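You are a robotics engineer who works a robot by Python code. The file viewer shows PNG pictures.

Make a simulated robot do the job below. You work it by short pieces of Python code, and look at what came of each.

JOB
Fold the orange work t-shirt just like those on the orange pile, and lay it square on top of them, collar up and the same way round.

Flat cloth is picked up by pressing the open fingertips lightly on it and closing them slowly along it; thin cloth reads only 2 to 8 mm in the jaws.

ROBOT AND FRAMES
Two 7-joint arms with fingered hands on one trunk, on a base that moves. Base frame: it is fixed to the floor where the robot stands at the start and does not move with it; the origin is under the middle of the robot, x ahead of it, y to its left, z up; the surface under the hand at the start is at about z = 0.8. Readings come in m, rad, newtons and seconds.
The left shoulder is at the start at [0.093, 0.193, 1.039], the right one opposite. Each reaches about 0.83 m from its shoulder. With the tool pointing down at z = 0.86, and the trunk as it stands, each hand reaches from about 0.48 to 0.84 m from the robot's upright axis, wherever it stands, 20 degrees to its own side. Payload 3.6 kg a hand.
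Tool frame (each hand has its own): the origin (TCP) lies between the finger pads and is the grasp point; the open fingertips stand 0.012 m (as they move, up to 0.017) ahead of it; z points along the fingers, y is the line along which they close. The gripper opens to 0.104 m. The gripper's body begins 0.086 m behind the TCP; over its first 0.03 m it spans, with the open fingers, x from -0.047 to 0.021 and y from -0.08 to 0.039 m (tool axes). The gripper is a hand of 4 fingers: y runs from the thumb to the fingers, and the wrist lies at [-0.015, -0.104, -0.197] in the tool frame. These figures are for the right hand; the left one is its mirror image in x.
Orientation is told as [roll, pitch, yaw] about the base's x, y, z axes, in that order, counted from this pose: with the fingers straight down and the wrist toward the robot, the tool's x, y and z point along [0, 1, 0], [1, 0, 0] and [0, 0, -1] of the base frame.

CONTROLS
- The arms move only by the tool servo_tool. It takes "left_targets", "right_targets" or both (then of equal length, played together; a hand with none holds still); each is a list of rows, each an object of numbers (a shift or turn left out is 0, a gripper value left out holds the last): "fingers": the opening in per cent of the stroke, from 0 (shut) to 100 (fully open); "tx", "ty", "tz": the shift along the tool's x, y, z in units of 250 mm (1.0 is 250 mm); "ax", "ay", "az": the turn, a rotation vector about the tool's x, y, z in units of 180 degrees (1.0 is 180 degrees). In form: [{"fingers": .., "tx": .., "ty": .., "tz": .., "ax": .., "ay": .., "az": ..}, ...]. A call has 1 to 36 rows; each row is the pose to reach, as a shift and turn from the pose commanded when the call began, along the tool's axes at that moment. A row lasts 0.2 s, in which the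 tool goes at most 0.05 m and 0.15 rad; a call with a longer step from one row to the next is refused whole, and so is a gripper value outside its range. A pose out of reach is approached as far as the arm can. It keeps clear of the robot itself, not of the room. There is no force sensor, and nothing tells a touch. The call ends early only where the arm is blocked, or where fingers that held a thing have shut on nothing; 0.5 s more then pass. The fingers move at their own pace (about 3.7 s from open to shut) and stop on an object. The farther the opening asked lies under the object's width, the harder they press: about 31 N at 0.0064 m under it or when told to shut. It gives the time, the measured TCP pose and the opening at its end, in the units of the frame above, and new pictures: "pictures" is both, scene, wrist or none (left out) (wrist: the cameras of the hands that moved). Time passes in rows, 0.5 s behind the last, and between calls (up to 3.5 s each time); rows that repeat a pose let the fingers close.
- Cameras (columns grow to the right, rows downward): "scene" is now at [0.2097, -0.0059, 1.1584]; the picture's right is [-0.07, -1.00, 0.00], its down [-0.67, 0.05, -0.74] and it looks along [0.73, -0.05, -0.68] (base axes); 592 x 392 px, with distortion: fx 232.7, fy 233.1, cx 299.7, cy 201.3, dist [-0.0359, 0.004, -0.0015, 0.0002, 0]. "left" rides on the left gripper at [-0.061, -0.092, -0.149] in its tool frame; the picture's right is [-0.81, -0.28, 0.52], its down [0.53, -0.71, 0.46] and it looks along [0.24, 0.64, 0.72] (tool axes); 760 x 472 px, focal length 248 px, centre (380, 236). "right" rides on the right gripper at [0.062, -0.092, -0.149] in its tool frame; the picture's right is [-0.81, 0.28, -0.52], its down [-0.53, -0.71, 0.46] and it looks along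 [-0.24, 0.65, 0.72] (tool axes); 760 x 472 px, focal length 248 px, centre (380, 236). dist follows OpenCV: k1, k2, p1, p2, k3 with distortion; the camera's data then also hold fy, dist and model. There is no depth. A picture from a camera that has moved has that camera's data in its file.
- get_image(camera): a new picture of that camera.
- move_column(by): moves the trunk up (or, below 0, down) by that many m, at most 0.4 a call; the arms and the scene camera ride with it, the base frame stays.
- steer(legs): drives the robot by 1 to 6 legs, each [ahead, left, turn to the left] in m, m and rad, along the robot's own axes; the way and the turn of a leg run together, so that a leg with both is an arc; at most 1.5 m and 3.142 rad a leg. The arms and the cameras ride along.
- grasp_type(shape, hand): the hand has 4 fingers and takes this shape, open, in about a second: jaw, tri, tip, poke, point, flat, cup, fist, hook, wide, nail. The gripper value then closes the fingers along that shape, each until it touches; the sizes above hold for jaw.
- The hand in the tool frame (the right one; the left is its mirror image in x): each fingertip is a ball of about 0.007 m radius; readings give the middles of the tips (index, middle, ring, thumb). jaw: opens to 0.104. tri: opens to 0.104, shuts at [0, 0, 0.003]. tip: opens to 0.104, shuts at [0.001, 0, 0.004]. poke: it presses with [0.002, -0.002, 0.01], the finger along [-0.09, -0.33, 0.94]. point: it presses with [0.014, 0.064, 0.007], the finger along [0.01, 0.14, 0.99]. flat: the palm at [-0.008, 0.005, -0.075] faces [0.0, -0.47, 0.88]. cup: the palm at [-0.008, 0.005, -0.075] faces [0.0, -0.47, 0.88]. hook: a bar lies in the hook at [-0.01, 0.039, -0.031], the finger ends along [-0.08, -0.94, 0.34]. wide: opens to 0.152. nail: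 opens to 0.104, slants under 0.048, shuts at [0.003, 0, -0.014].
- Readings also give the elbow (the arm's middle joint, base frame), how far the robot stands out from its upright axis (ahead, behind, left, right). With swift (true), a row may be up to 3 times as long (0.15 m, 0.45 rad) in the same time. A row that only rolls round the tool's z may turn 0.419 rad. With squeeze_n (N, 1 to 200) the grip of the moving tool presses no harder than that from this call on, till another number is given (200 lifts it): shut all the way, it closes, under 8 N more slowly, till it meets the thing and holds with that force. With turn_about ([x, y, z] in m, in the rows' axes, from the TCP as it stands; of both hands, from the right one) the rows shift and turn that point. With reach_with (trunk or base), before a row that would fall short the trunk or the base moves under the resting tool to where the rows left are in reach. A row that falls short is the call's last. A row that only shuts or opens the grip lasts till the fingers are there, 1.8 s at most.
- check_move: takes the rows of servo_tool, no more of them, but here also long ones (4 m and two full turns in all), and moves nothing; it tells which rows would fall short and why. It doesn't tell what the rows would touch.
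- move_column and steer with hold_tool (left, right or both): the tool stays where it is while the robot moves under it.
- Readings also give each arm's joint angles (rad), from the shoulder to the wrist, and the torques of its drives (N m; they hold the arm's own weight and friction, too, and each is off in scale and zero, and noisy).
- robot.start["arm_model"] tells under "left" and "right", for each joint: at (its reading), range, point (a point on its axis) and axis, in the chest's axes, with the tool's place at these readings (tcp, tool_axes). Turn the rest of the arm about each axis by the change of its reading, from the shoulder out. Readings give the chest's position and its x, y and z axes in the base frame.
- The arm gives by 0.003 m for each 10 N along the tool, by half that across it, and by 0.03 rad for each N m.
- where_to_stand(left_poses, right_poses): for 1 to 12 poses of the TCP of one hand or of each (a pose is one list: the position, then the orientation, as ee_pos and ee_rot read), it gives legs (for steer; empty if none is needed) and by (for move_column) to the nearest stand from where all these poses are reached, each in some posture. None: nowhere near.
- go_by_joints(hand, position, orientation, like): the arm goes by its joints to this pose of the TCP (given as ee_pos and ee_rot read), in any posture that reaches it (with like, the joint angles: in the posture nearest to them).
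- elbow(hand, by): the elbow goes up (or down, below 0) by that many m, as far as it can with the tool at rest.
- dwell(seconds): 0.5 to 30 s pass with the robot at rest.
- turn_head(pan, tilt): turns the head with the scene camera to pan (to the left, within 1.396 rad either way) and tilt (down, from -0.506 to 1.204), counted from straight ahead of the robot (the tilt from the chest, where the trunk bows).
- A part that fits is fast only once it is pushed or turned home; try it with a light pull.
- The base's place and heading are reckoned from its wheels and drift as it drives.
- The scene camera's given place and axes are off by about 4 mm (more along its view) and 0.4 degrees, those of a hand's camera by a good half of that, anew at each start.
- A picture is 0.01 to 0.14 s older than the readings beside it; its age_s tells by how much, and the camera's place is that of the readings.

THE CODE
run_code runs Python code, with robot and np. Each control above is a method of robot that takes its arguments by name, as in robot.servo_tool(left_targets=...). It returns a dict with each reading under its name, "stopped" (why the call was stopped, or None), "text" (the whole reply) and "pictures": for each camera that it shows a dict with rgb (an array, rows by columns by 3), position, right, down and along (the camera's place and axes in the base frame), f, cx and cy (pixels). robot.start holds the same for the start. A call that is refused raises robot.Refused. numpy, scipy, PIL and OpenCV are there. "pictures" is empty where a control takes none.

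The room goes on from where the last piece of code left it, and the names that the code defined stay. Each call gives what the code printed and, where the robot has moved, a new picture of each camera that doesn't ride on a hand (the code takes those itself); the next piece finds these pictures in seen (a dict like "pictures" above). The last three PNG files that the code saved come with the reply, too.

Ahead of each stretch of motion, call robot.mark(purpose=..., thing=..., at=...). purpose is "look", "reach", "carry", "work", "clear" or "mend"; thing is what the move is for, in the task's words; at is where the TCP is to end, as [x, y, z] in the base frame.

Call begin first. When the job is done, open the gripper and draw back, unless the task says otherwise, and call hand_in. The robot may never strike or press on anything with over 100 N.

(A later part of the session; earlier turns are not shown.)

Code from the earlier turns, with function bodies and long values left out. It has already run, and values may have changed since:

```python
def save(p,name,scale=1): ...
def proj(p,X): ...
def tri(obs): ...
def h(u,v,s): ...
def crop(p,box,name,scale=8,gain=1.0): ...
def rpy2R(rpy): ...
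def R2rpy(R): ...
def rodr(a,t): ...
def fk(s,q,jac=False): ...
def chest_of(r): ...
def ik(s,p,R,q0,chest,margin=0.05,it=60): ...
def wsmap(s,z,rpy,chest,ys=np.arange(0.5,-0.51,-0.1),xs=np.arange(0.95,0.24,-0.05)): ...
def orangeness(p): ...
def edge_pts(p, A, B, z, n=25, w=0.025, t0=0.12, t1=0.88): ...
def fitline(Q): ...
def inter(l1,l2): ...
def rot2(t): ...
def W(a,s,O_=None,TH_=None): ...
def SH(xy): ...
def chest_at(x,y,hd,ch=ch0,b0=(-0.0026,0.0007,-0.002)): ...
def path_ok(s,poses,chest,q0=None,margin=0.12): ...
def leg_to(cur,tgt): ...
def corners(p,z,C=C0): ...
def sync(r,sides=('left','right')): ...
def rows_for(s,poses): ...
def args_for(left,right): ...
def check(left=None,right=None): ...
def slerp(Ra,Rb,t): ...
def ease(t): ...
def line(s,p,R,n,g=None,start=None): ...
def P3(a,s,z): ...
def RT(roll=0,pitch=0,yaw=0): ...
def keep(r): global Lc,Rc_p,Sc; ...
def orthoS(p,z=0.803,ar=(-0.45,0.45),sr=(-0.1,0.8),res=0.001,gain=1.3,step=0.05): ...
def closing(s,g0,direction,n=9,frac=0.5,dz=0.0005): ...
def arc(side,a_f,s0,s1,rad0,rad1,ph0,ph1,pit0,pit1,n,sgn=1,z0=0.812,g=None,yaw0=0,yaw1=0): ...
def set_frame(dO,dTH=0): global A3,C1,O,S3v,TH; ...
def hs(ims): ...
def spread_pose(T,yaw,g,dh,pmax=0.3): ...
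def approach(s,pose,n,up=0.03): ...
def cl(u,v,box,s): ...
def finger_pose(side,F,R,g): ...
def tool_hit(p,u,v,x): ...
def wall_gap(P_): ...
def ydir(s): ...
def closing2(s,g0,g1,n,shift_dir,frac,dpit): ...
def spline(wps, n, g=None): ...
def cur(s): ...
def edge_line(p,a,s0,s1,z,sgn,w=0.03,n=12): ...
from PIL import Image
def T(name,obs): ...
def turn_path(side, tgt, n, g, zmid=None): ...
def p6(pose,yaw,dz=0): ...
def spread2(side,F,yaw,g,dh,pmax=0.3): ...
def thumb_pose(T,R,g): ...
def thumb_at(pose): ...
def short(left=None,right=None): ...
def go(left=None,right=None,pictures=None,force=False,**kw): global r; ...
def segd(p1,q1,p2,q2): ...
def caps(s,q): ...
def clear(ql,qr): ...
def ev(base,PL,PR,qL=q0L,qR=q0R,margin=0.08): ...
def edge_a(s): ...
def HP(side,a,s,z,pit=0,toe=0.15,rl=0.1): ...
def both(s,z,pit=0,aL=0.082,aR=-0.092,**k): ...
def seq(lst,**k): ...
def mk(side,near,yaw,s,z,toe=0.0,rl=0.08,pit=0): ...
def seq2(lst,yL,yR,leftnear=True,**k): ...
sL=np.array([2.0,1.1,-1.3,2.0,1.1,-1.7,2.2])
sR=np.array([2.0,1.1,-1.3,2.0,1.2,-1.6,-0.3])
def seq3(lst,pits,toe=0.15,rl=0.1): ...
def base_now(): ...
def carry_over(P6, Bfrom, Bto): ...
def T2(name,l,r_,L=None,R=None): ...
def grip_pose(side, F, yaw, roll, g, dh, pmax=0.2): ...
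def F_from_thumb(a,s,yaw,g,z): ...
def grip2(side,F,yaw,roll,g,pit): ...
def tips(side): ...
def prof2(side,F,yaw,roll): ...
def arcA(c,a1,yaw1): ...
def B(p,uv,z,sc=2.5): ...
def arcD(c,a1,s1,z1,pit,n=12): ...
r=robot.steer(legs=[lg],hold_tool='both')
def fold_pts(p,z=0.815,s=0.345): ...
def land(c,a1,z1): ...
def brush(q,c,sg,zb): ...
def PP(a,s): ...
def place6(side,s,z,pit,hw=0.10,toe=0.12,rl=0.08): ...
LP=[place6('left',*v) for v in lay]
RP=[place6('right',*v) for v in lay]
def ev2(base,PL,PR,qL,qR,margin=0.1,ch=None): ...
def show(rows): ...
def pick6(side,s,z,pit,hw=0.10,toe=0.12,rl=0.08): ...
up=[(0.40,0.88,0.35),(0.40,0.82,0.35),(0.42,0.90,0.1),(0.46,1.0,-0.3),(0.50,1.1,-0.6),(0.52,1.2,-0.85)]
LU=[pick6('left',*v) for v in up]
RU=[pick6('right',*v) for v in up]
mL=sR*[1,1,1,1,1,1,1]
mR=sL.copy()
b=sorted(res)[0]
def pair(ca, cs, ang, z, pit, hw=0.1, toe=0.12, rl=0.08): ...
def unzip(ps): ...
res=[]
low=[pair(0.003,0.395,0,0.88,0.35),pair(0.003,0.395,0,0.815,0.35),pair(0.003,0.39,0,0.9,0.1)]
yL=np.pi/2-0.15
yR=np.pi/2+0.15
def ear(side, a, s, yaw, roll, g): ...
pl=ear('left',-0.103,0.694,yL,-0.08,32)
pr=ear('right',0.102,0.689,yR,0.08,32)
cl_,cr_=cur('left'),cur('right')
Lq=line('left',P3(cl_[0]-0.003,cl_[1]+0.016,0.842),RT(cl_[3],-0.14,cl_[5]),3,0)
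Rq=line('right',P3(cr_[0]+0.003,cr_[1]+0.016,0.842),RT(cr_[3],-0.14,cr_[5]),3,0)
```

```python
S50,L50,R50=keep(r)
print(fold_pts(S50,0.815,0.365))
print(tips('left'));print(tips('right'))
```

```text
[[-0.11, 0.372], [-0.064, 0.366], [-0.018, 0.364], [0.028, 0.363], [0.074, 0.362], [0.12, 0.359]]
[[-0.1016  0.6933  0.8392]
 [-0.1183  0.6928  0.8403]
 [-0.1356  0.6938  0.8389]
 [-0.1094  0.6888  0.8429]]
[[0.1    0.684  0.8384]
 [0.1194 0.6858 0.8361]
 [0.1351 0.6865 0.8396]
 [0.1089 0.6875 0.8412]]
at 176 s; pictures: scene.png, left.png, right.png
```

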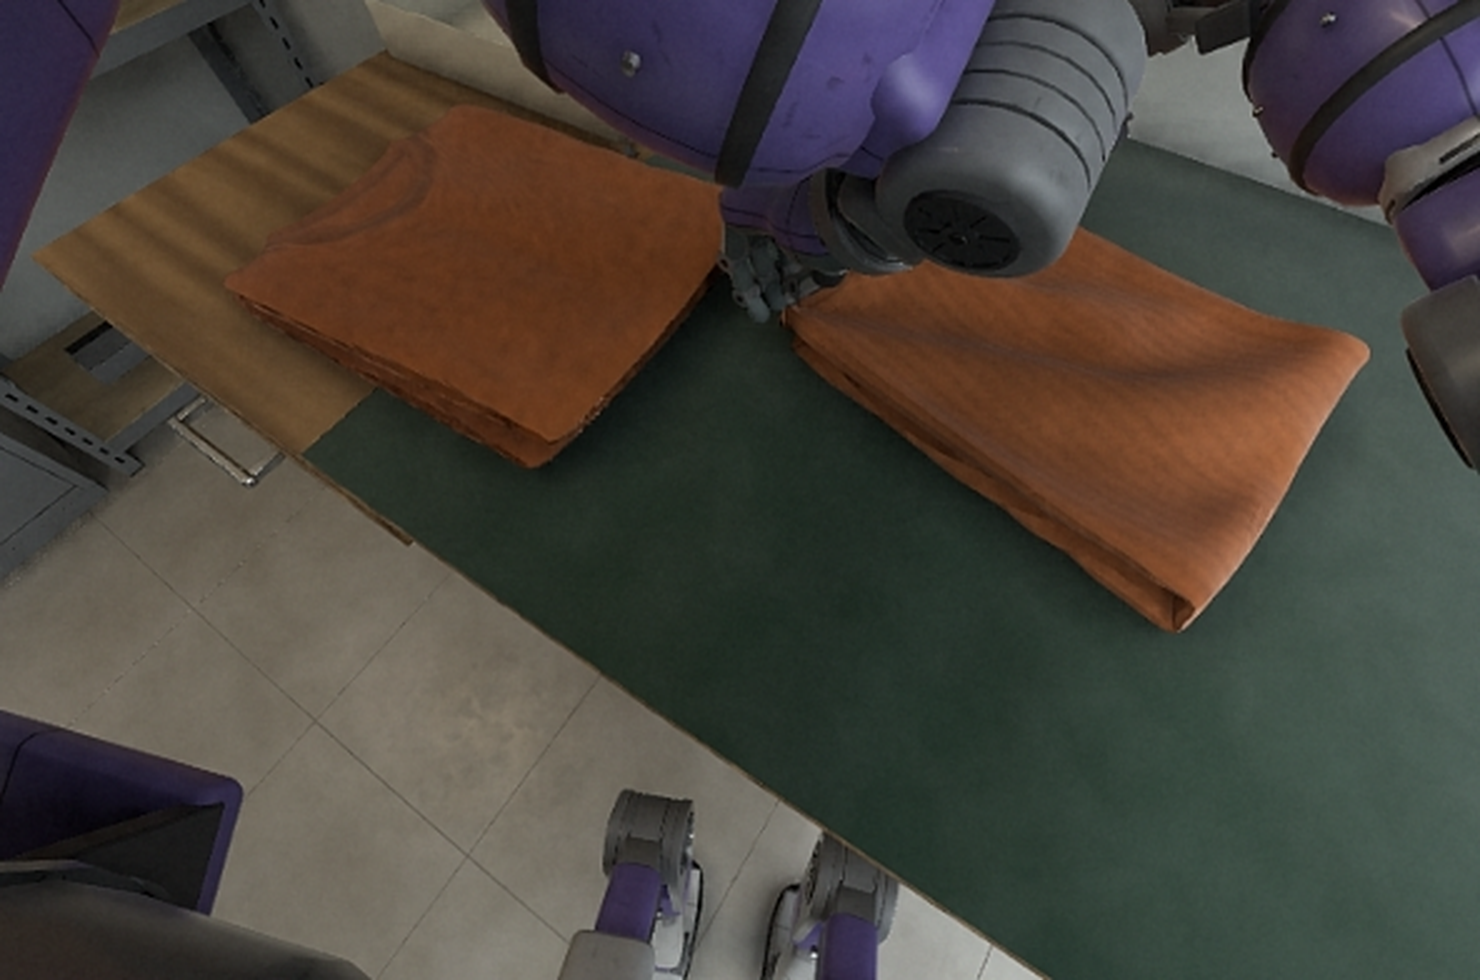

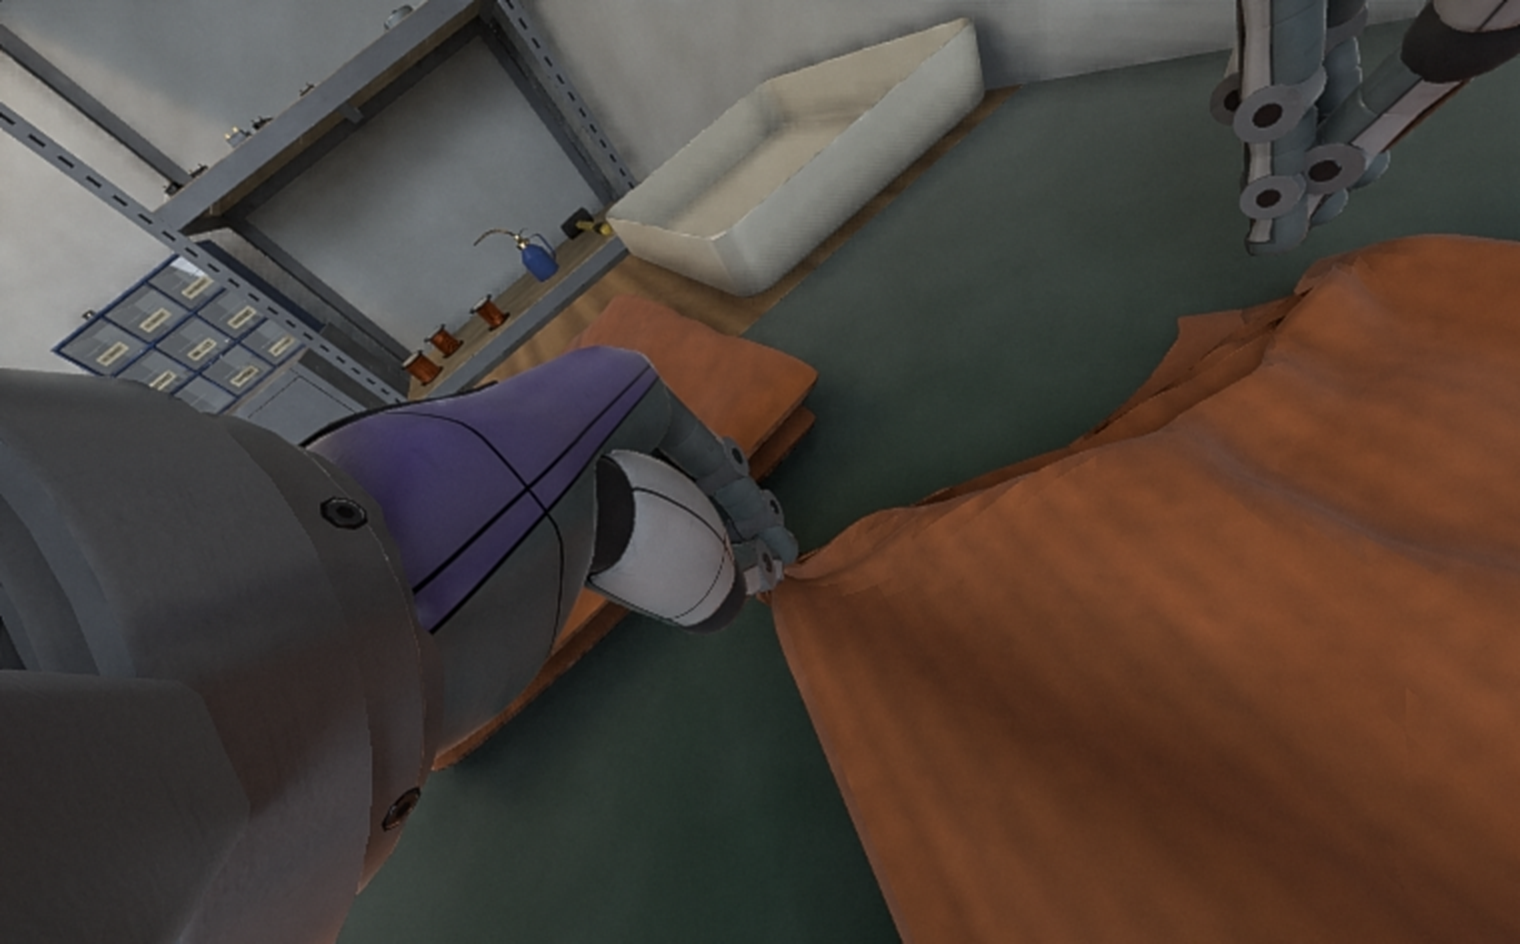

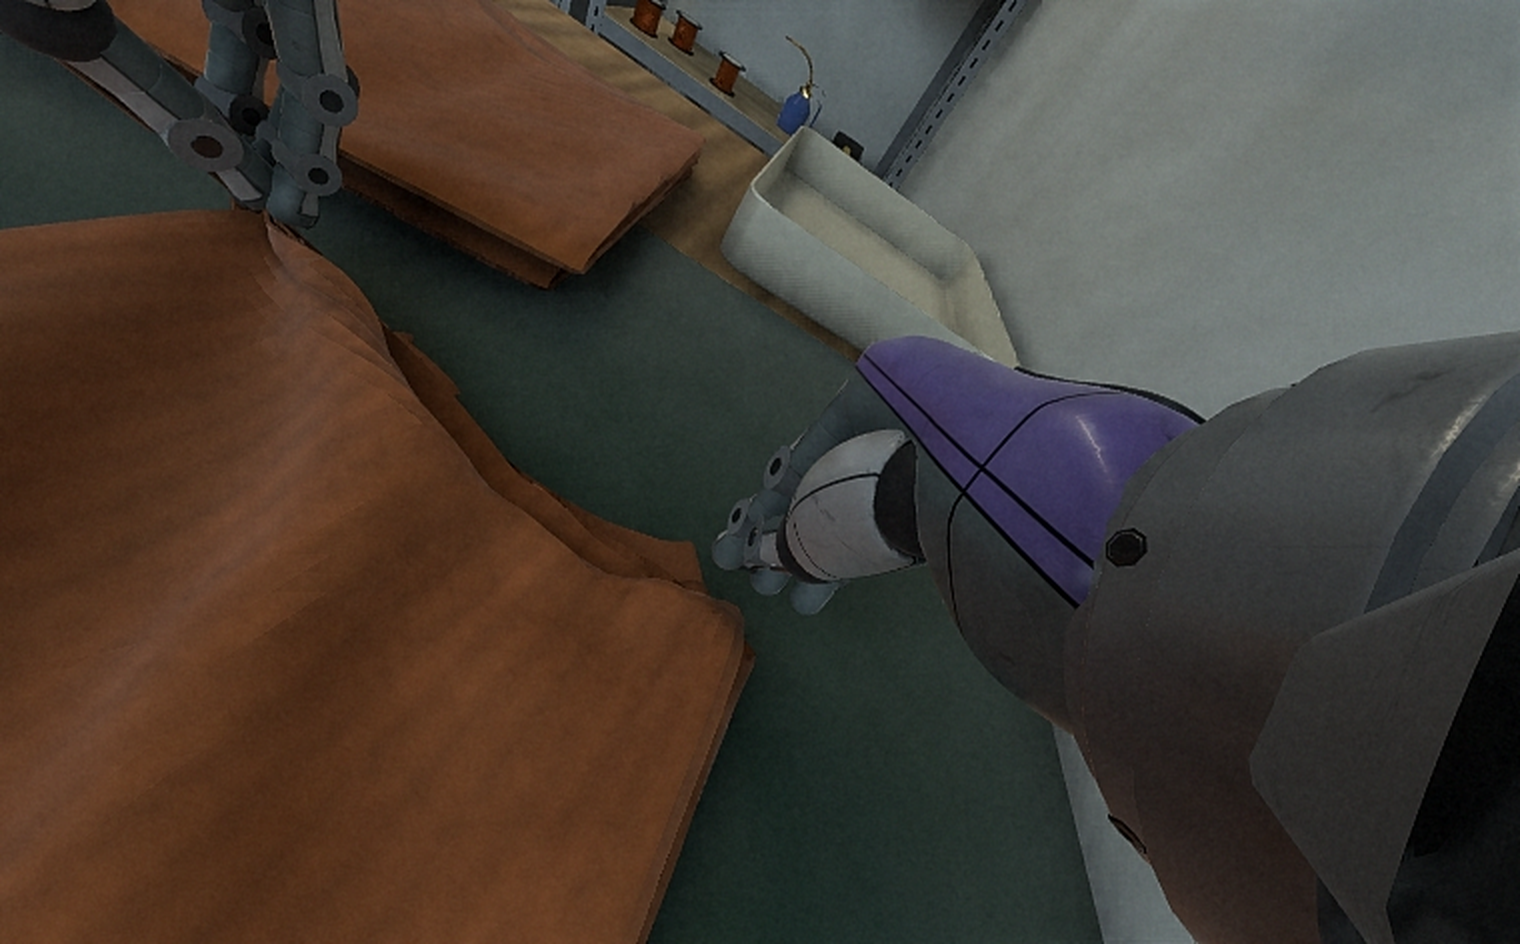

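```python
crop(L50,(540,90,760,240),'a.png',6,1.7);crop(R50,(250,230,430,400),'b.png',6,1.9)
bl=(540,90,760,240);br=(250,230,430,400)
T('far neck',[(L50,*h(1178,319,2)),(R50,*h(694,543,2))])
T('hem kink',[(L50,*h(1262,364,2)),(R50,*h(600,571,2))])
T('far corner',[(L50,*h(1325,262,2)),(R50,*h(738,608,2))])
print('far side',[B(R50,uv,0.822,2) for uv in[(742,650),(700,760),(660,880)]],'low shoulder',B(R50,(754,657),0.81,2))
```

```text
far neck [0.0879 0.7075 0.7987] [0.0013 0.0013]
hem kink [0.0643 0.6589 0.8171] [0.0007 0.0007]
far corner [0.1163 0.6803 0.8144] [0.0019 0.0019]
far side [[0.1232, 0.6632], [0.1252, 0.6238], [0.1283, 0.5938]] low shoulder [0.1322, 0.6711]
at 176 s; pictures: a.png, b.png
```

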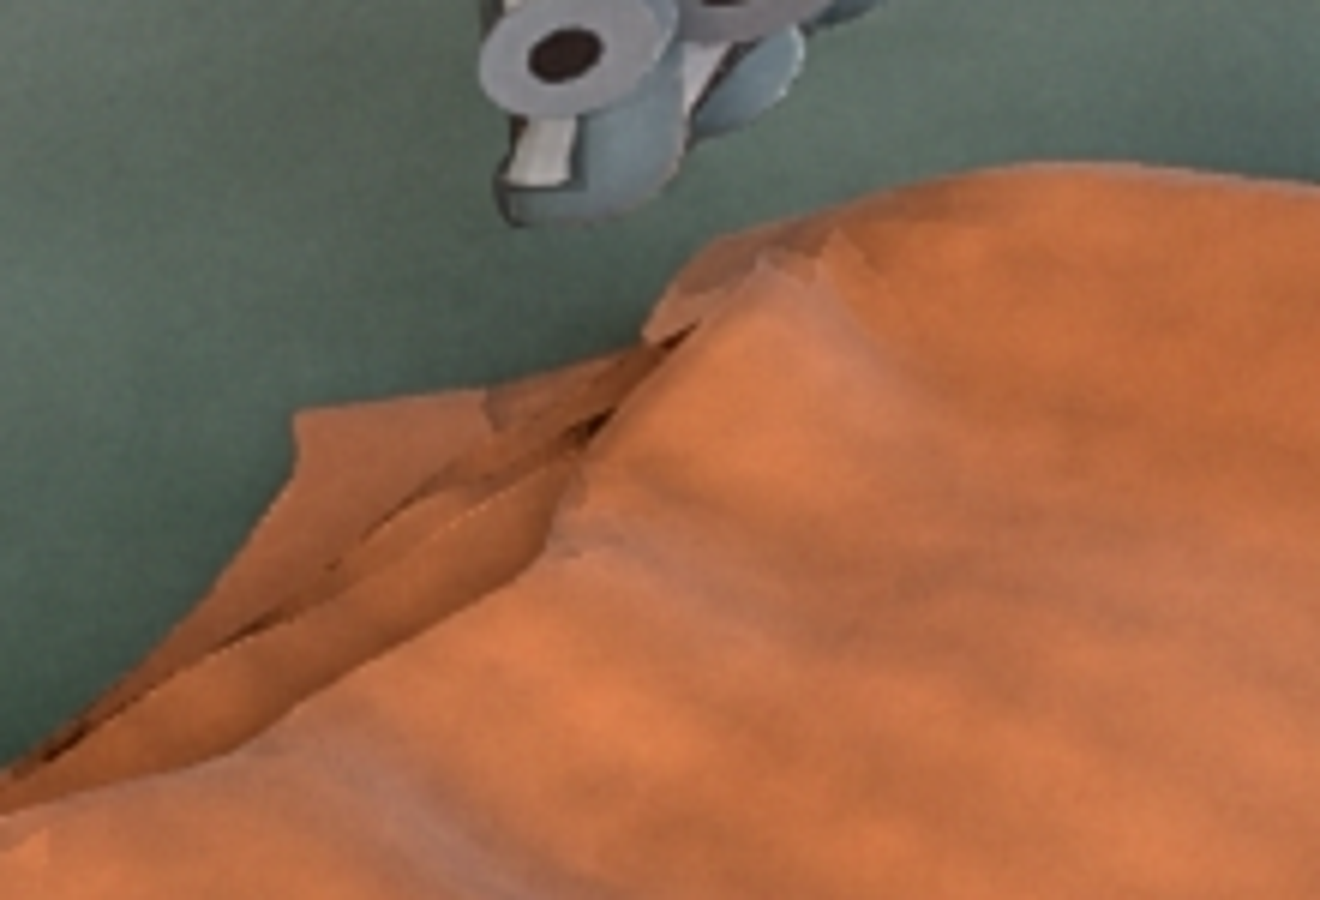

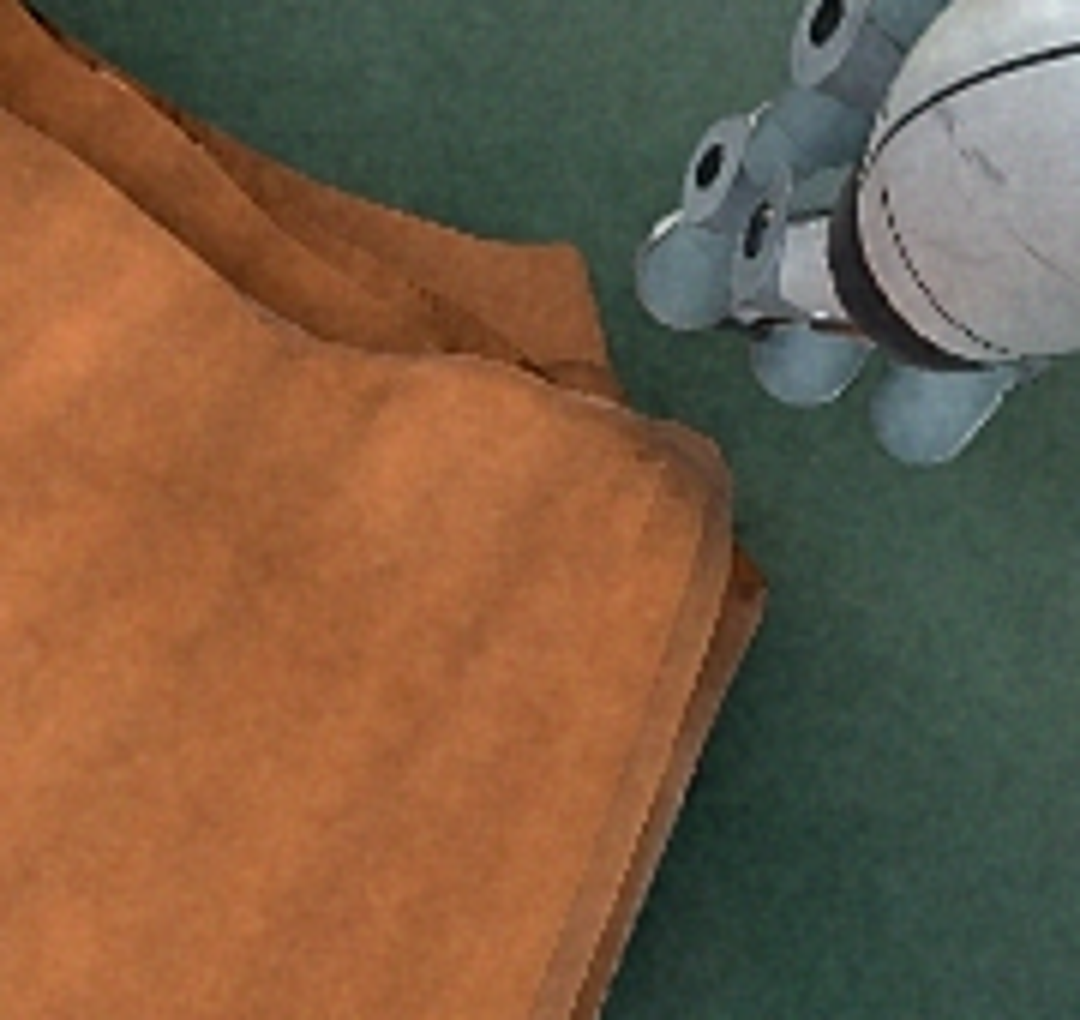

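```python
def top(a,s,g): return grip_pose('right',P3(a,s,0.8178),yR,0.08,g,0.0,0.05)
pr=top(0.098,0.666,42)
c=cur('right');tg=p6(pr,yR,0.024)
Rq=spline([[0,*c],[0.4,c[0]-0.002,c[1]-0.012,0.852,c[3],-0.09,c[5]],[1,*tg]],7,42)+[(pr[0]+[0,0,dz],pr[1],42) for dz in(0.012,0.004,0)]
for g in(37,32,27,22,17,12,7,0,0):
    k=min(1,(42-g)/37)*0.015
    Rq.append(top(0.098+k*0.15,0.666-k,g))
robot.mark(purpose='mend',thing='far hem corner of the orange t-shirt',at=pr[0].tolist())
go(None,Rq)
c=cur('right')
Rq=line('right',P3(c[0]+0.002,c[1]+0.008,0.838),RT(c[3],-0.1,c[5]),3,0)
go(None,Rq,'both');S51,L51,R51=keep(r)
print(fold_pts(S51,0.815,0.37))
```

```text
right pos [0.102  0.6403 0.8218] err [-0.0005 -0.0007  0.0005] rot [0.084, -0.045, 1.136] w 0.0059 q [1.906, 0.457, -1.002, 0.974, 1.641, -1.318, -0.773] tq [19.07, 1.68, 4.41, 2.99, 0.29, 0.26, -0.02]
right pos [0.1042 0.649  0.8378] err [ 0.0001 -0.0002 -0.0002] rot [0.08, -0.099, 1.138] w 0.0044 q [1.915, 0.447, -0.97, 0.958, 1.662, -1.312, -0.791] tq [20.28, 0.6, 4.73, 3.15, 0.56, 0.33, -0.02]
[[-0.11, 0.374], [-0.064, 0.37], [-0.018, 0.37], [0.028, 0.372], [0.074, 0.373], [0.12, 0.376]]
at 181 s; pictures: scene, scene.png, left.png, right.png
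```

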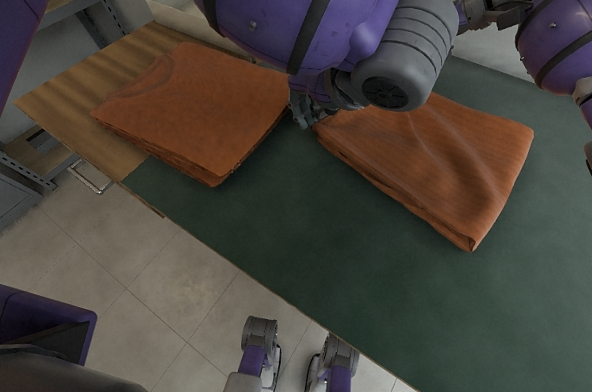

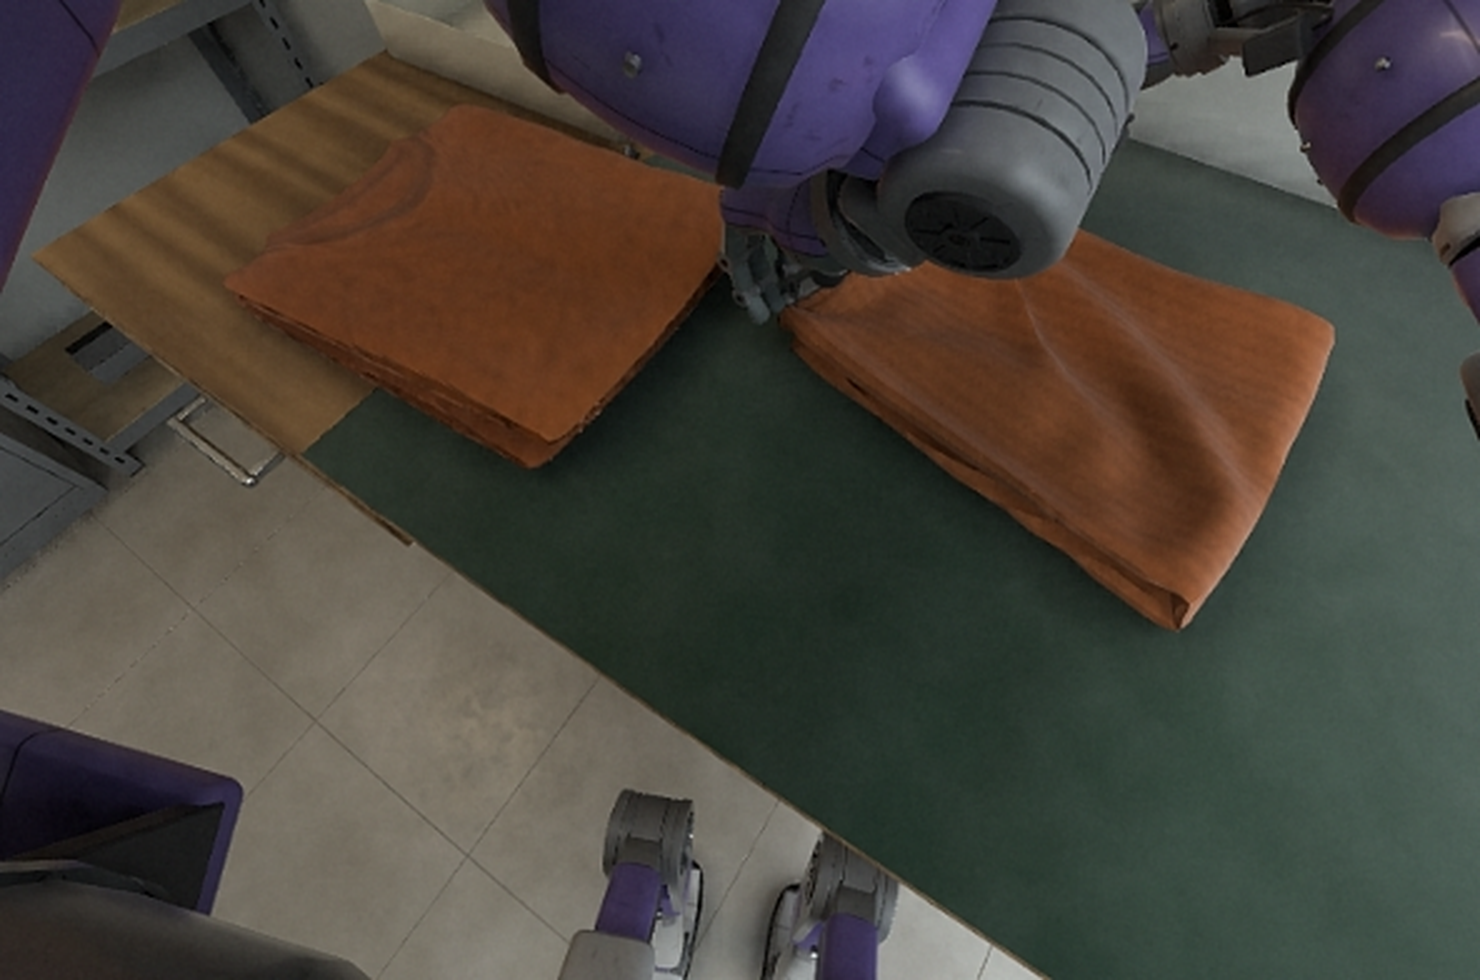

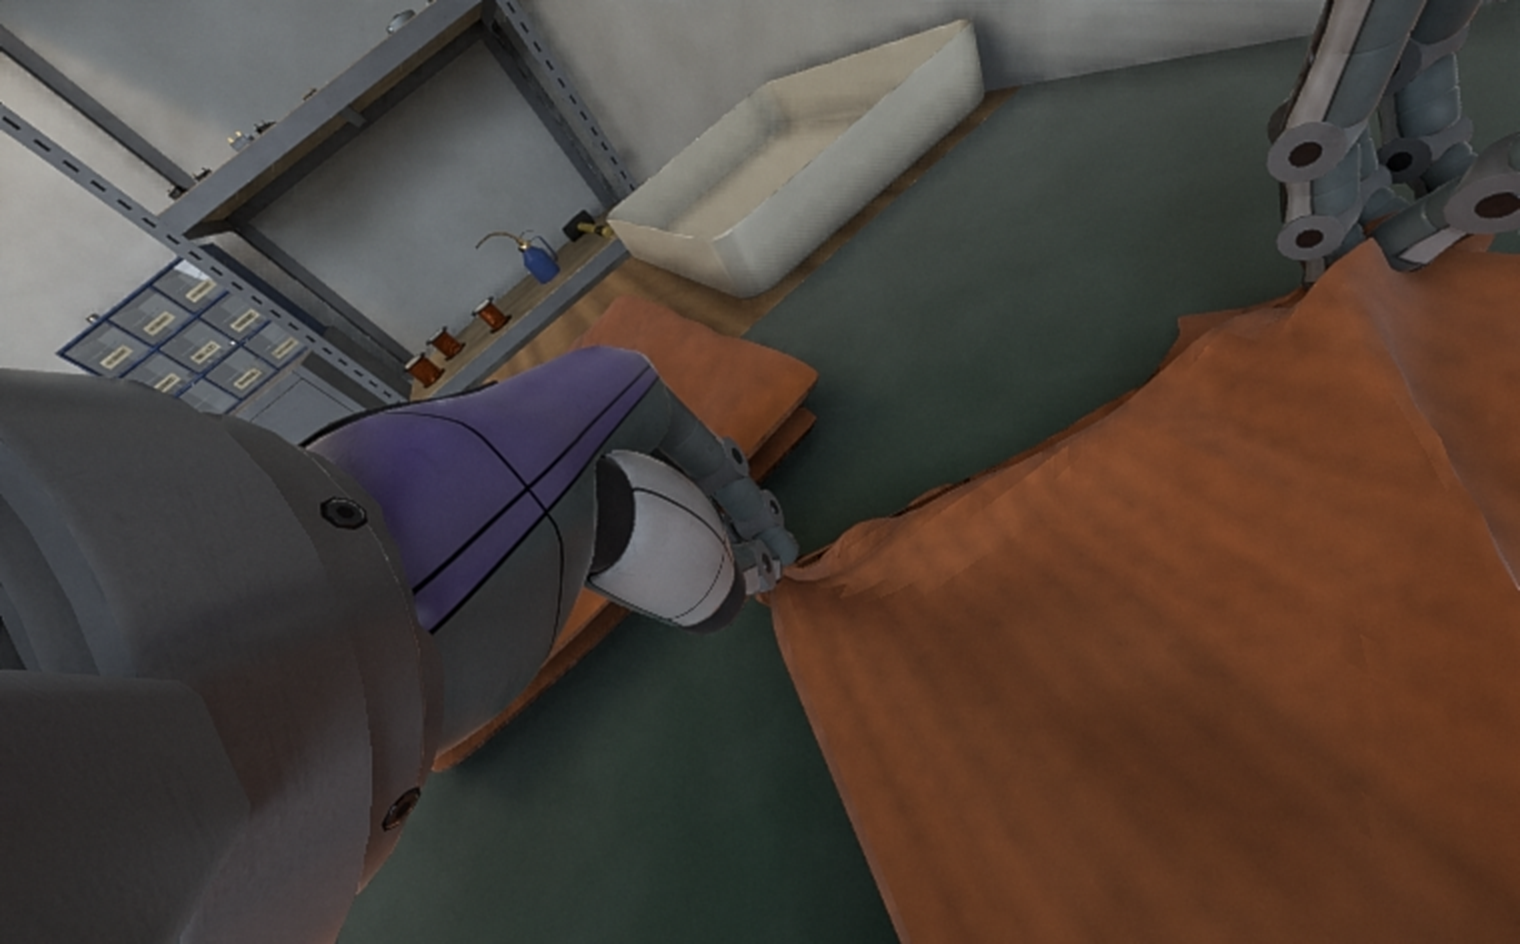

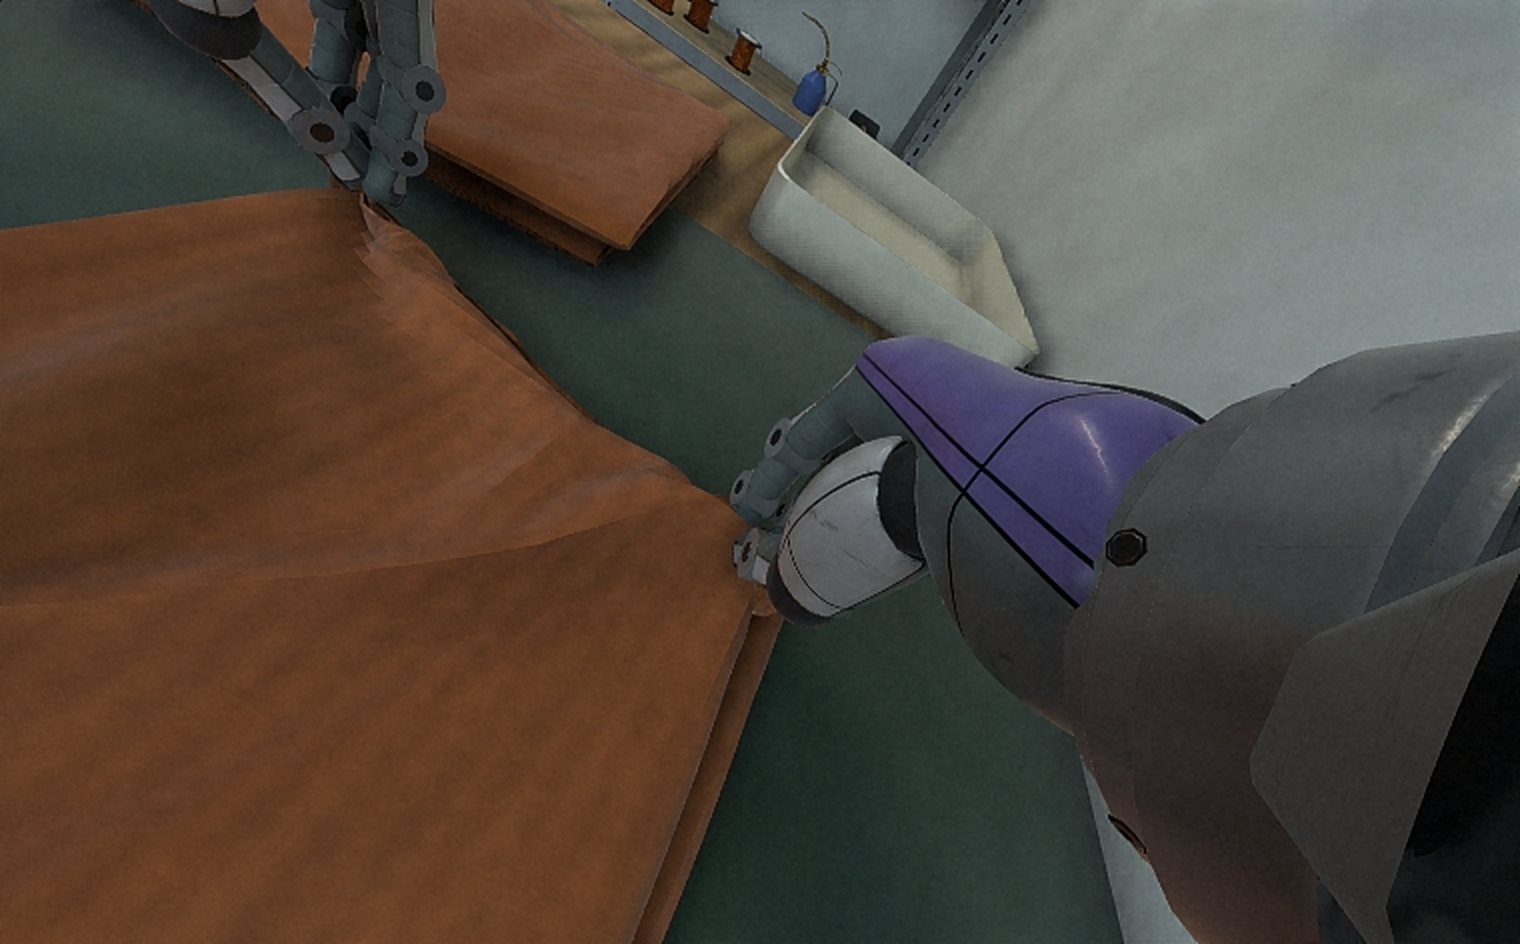

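```python
cl_,cr_=cur('left'),cur('right')
Lq=line('left',P3(cl_[0]-0.006,cl_[1]+0.014,0.833),RT(cl_[3],-0.12,cl_[5]),4,0)
Rq=line('right',P3(cr_[0]+0.006,cr_[1]+0.012,0.833),RT(cr_[3],-0.12,cr_[5]),4,0)
pL,RL,_=Lq[-1];T0=thumb_at((Rq[-1][0],Rq[-1][1],4));t=SH(T0)
# left: open about the middle and rise; right: open with the thumb still, brush the pleat out and rise
for g,dz in[(8,0),(14,0),(20,0.002),(26,0.008),(30,0.02),(34,0.04),(38,0.06),(40,0.075),(40,0.085)]:
    Lq.append((pL+[0,0,dz],RL,g))
for g,ds,z,pit in[(9,0,0.830,-0.12),(15,0,0.829,-0.16),(21,0.004,0.827,-0.22),(27,0.016,0.825,-0.28),(32,0.030,0.823,-0.3),(36,0.044,0.823,-0.3),(40,0.050,0.84,-0.28),(40,0.044,0.878,-0.22),(40,0.03,0.912,-0.15)]:
    Rq.append(thumb_pose(P3(t[0]+ds*0.12,t[1]+ds,z),RT(cr_[3],pit,cr_[5]),g))
robot.mark(purpose='work',thing='hem corners of the orange t-shirt',at=pL.tolist())
go(Lq,Rq,'both');S52,L52,R52=keep(r)
print(fold_pts(S52,0.815,0.375))
Image.fromarray(orthoS(S52,0.822,(-0.2,0.2),(0.3,0.8),0.0005,1.5)).save('c.png')
```

```text
left pos [-0.1161  0.7016  0.9179] err [ 0.      0.0003 -0.0001] rot [-0.086, -0.12, 0.831] w 0.04 q [2.653, 0.316, -1.841, 1.977, 1.379, -1.847, 2.449] tq [13.57, -0.16, 6.22, -2.57, -0.53, -0.53, 0.08]
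right pos [0.111  0.7084 0.9194] err [-0.0004 -0.0008  0.0003] rot [0.08, -0.145, 1.133] w 0.0414 q [2.142, 0.194, -0.913, 0.538, 1.639, -1.393, -0.881] tq [21.57, -0.28, 3.34, 3.68, 0.67, 0.22, -0.04]
[[-0.11, 0.383], [-0.064, 0.383], [-0.018, 0.382], [0.028, 0.385], [0.074, 0.386], [0.12, 0.387]]
at 184 s; pictures: scene, left.png, right.png, c.png
```

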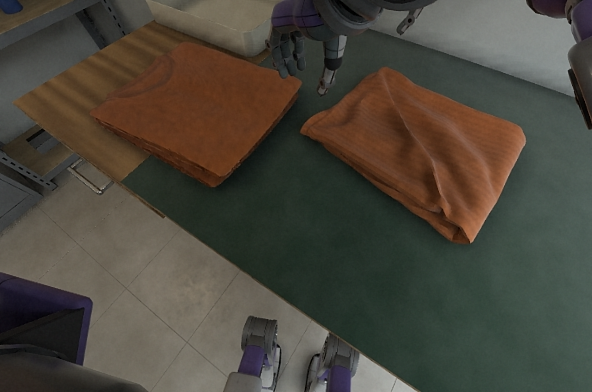

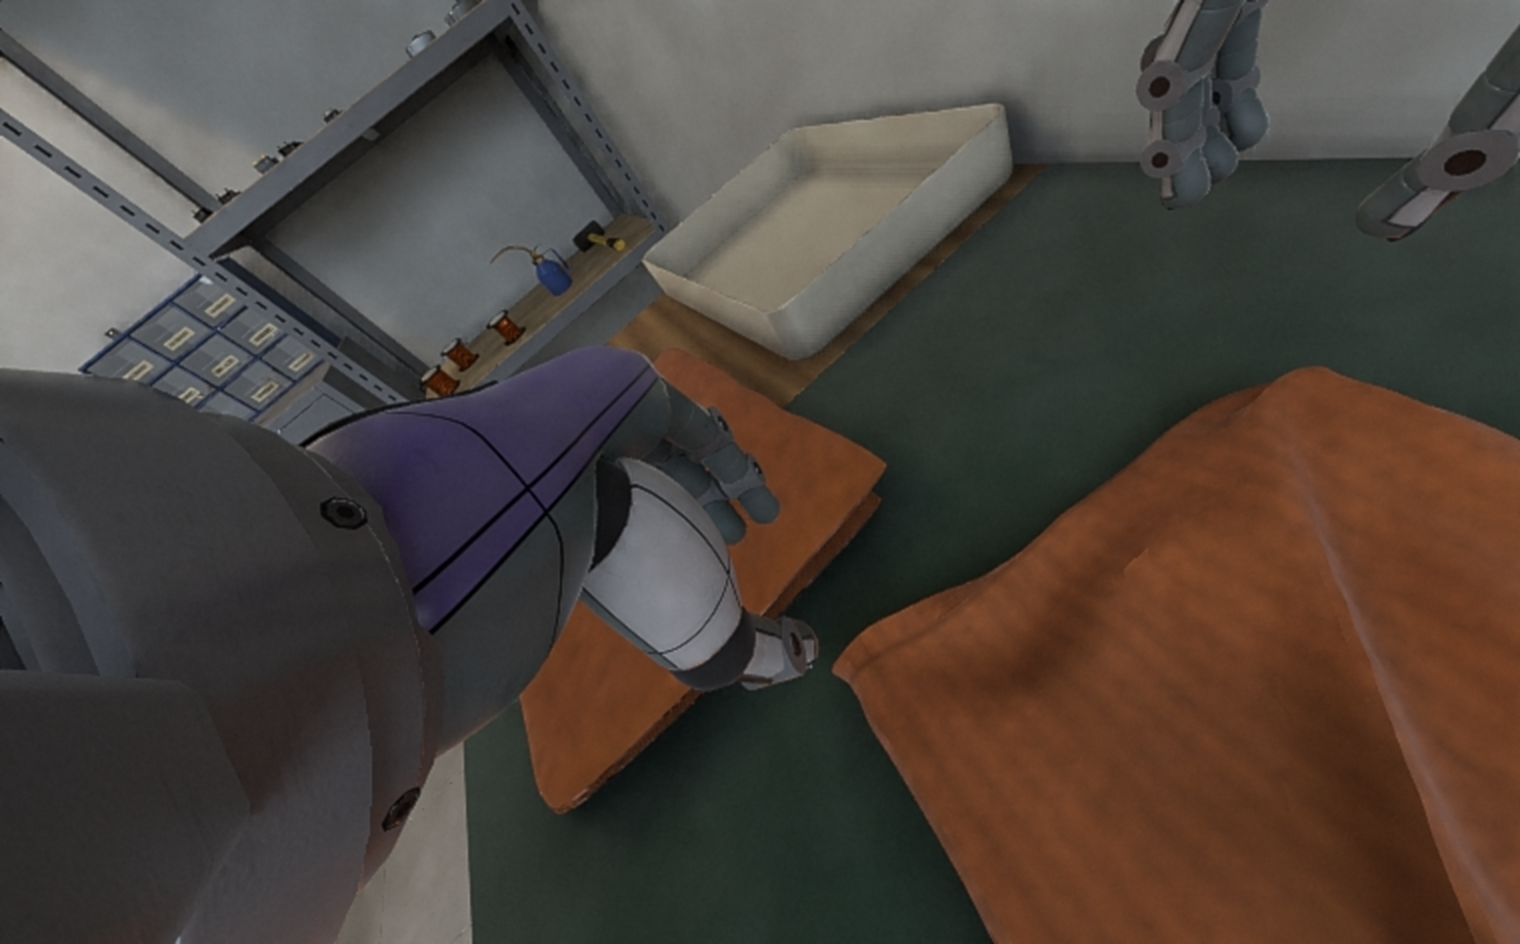

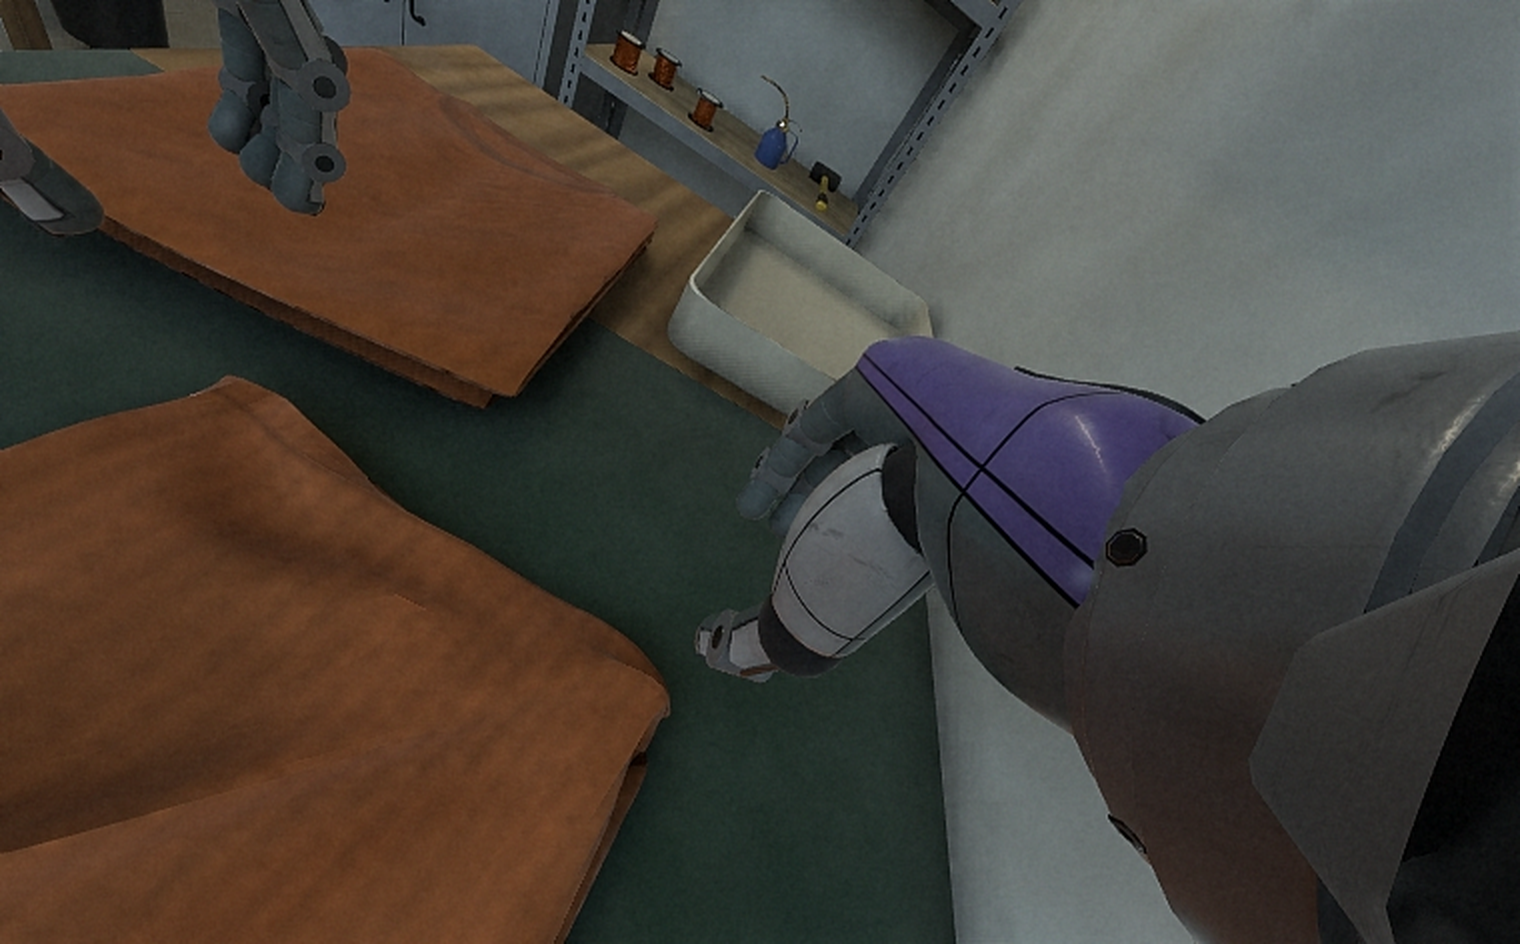

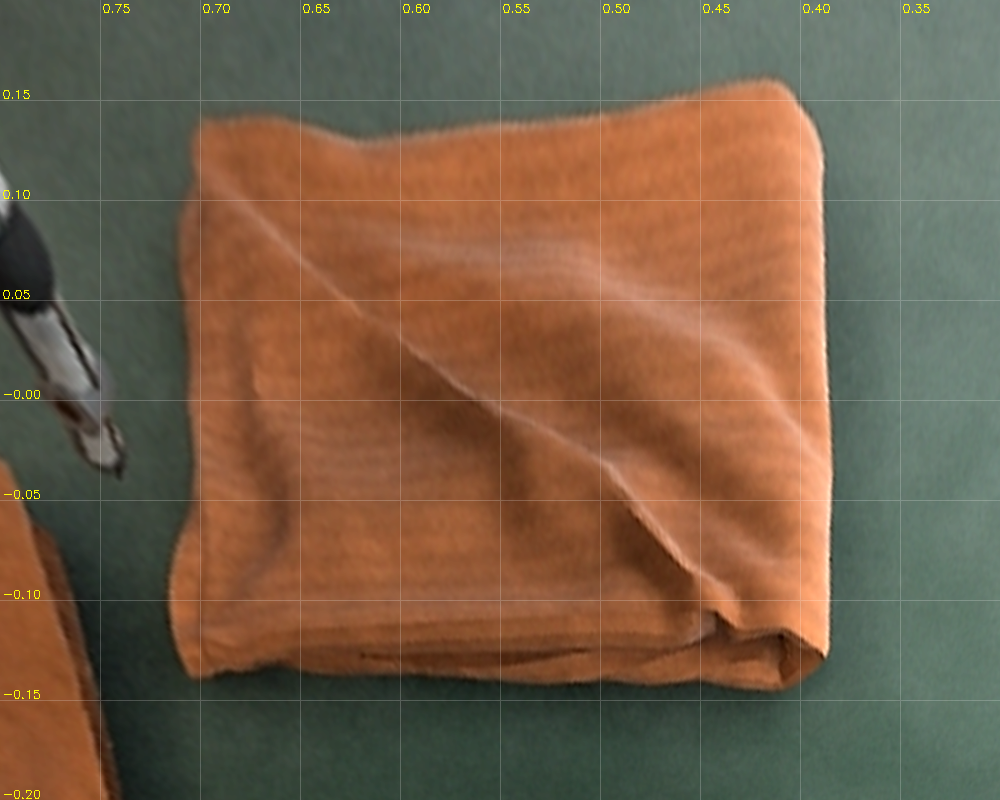

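```python
Bn=base_now();B3=np.array([-0.556,0.54,-0.6]);lg=leg_to(Bn,B3);print(lg)
for t in np.linspace(0,1,5):
    th=lg[2]*t;v=np.array(lg[:2])*t;d=rot2(th/2)@v*np.sinc(th/2/np.pi);p=Bn[:2]+rot2(Bn[2])@d;print(p.round(3),round((edge_a(p[1])-p[0])*0.98,3))
```

```text
[-0.0416603258832979, 0.15886913598810415, -1.149]
[-0.52   0.389] 0.181
[-0.546  0.421] 0.199
[-0.561  0.459] 0.207
[-0.564  0.5  ] 0.203
[-0.556  0.54 ] 0.187
at 184 s; pictures: none, as the robot has not moved
```

```python
robot.mark(purpose='reach',thing='fold edge of the orange t-shirt',at=P3(0.103,0.41,0.88).tolist())
r=robot.steer(legs=[lg]);sync(r);print(r['stopped'],[l for l in r['text'].split('\n') if 'short' in l or 'bump' in l],base_now(),np.round(cur('left'),4),np.round(cur('right'),4))
S53,L53,R53=keep(r)
Image.fromarray(np.hstack([orthoS(S52,0.822,(-0.42,0.2),(0.3,0.95),0.0008,1.5),orthoS(S53,0.822,(-0.42,0.2),(0.3,0.95),0.0008,1.5)])).save('c.png')
save(S53,'scene.png',2.5)
```

```text
None [] [-0.552   0.5395 -0.59  ] [-0.0997  0.3045  0.9178 -0.085  -0.12    0.281 ] [ 0.0019  0.1014  0.9191  0.08   -0.147   0.583 ]
at 188 s; pictures: scene, right.png, c.png, scene.png
```

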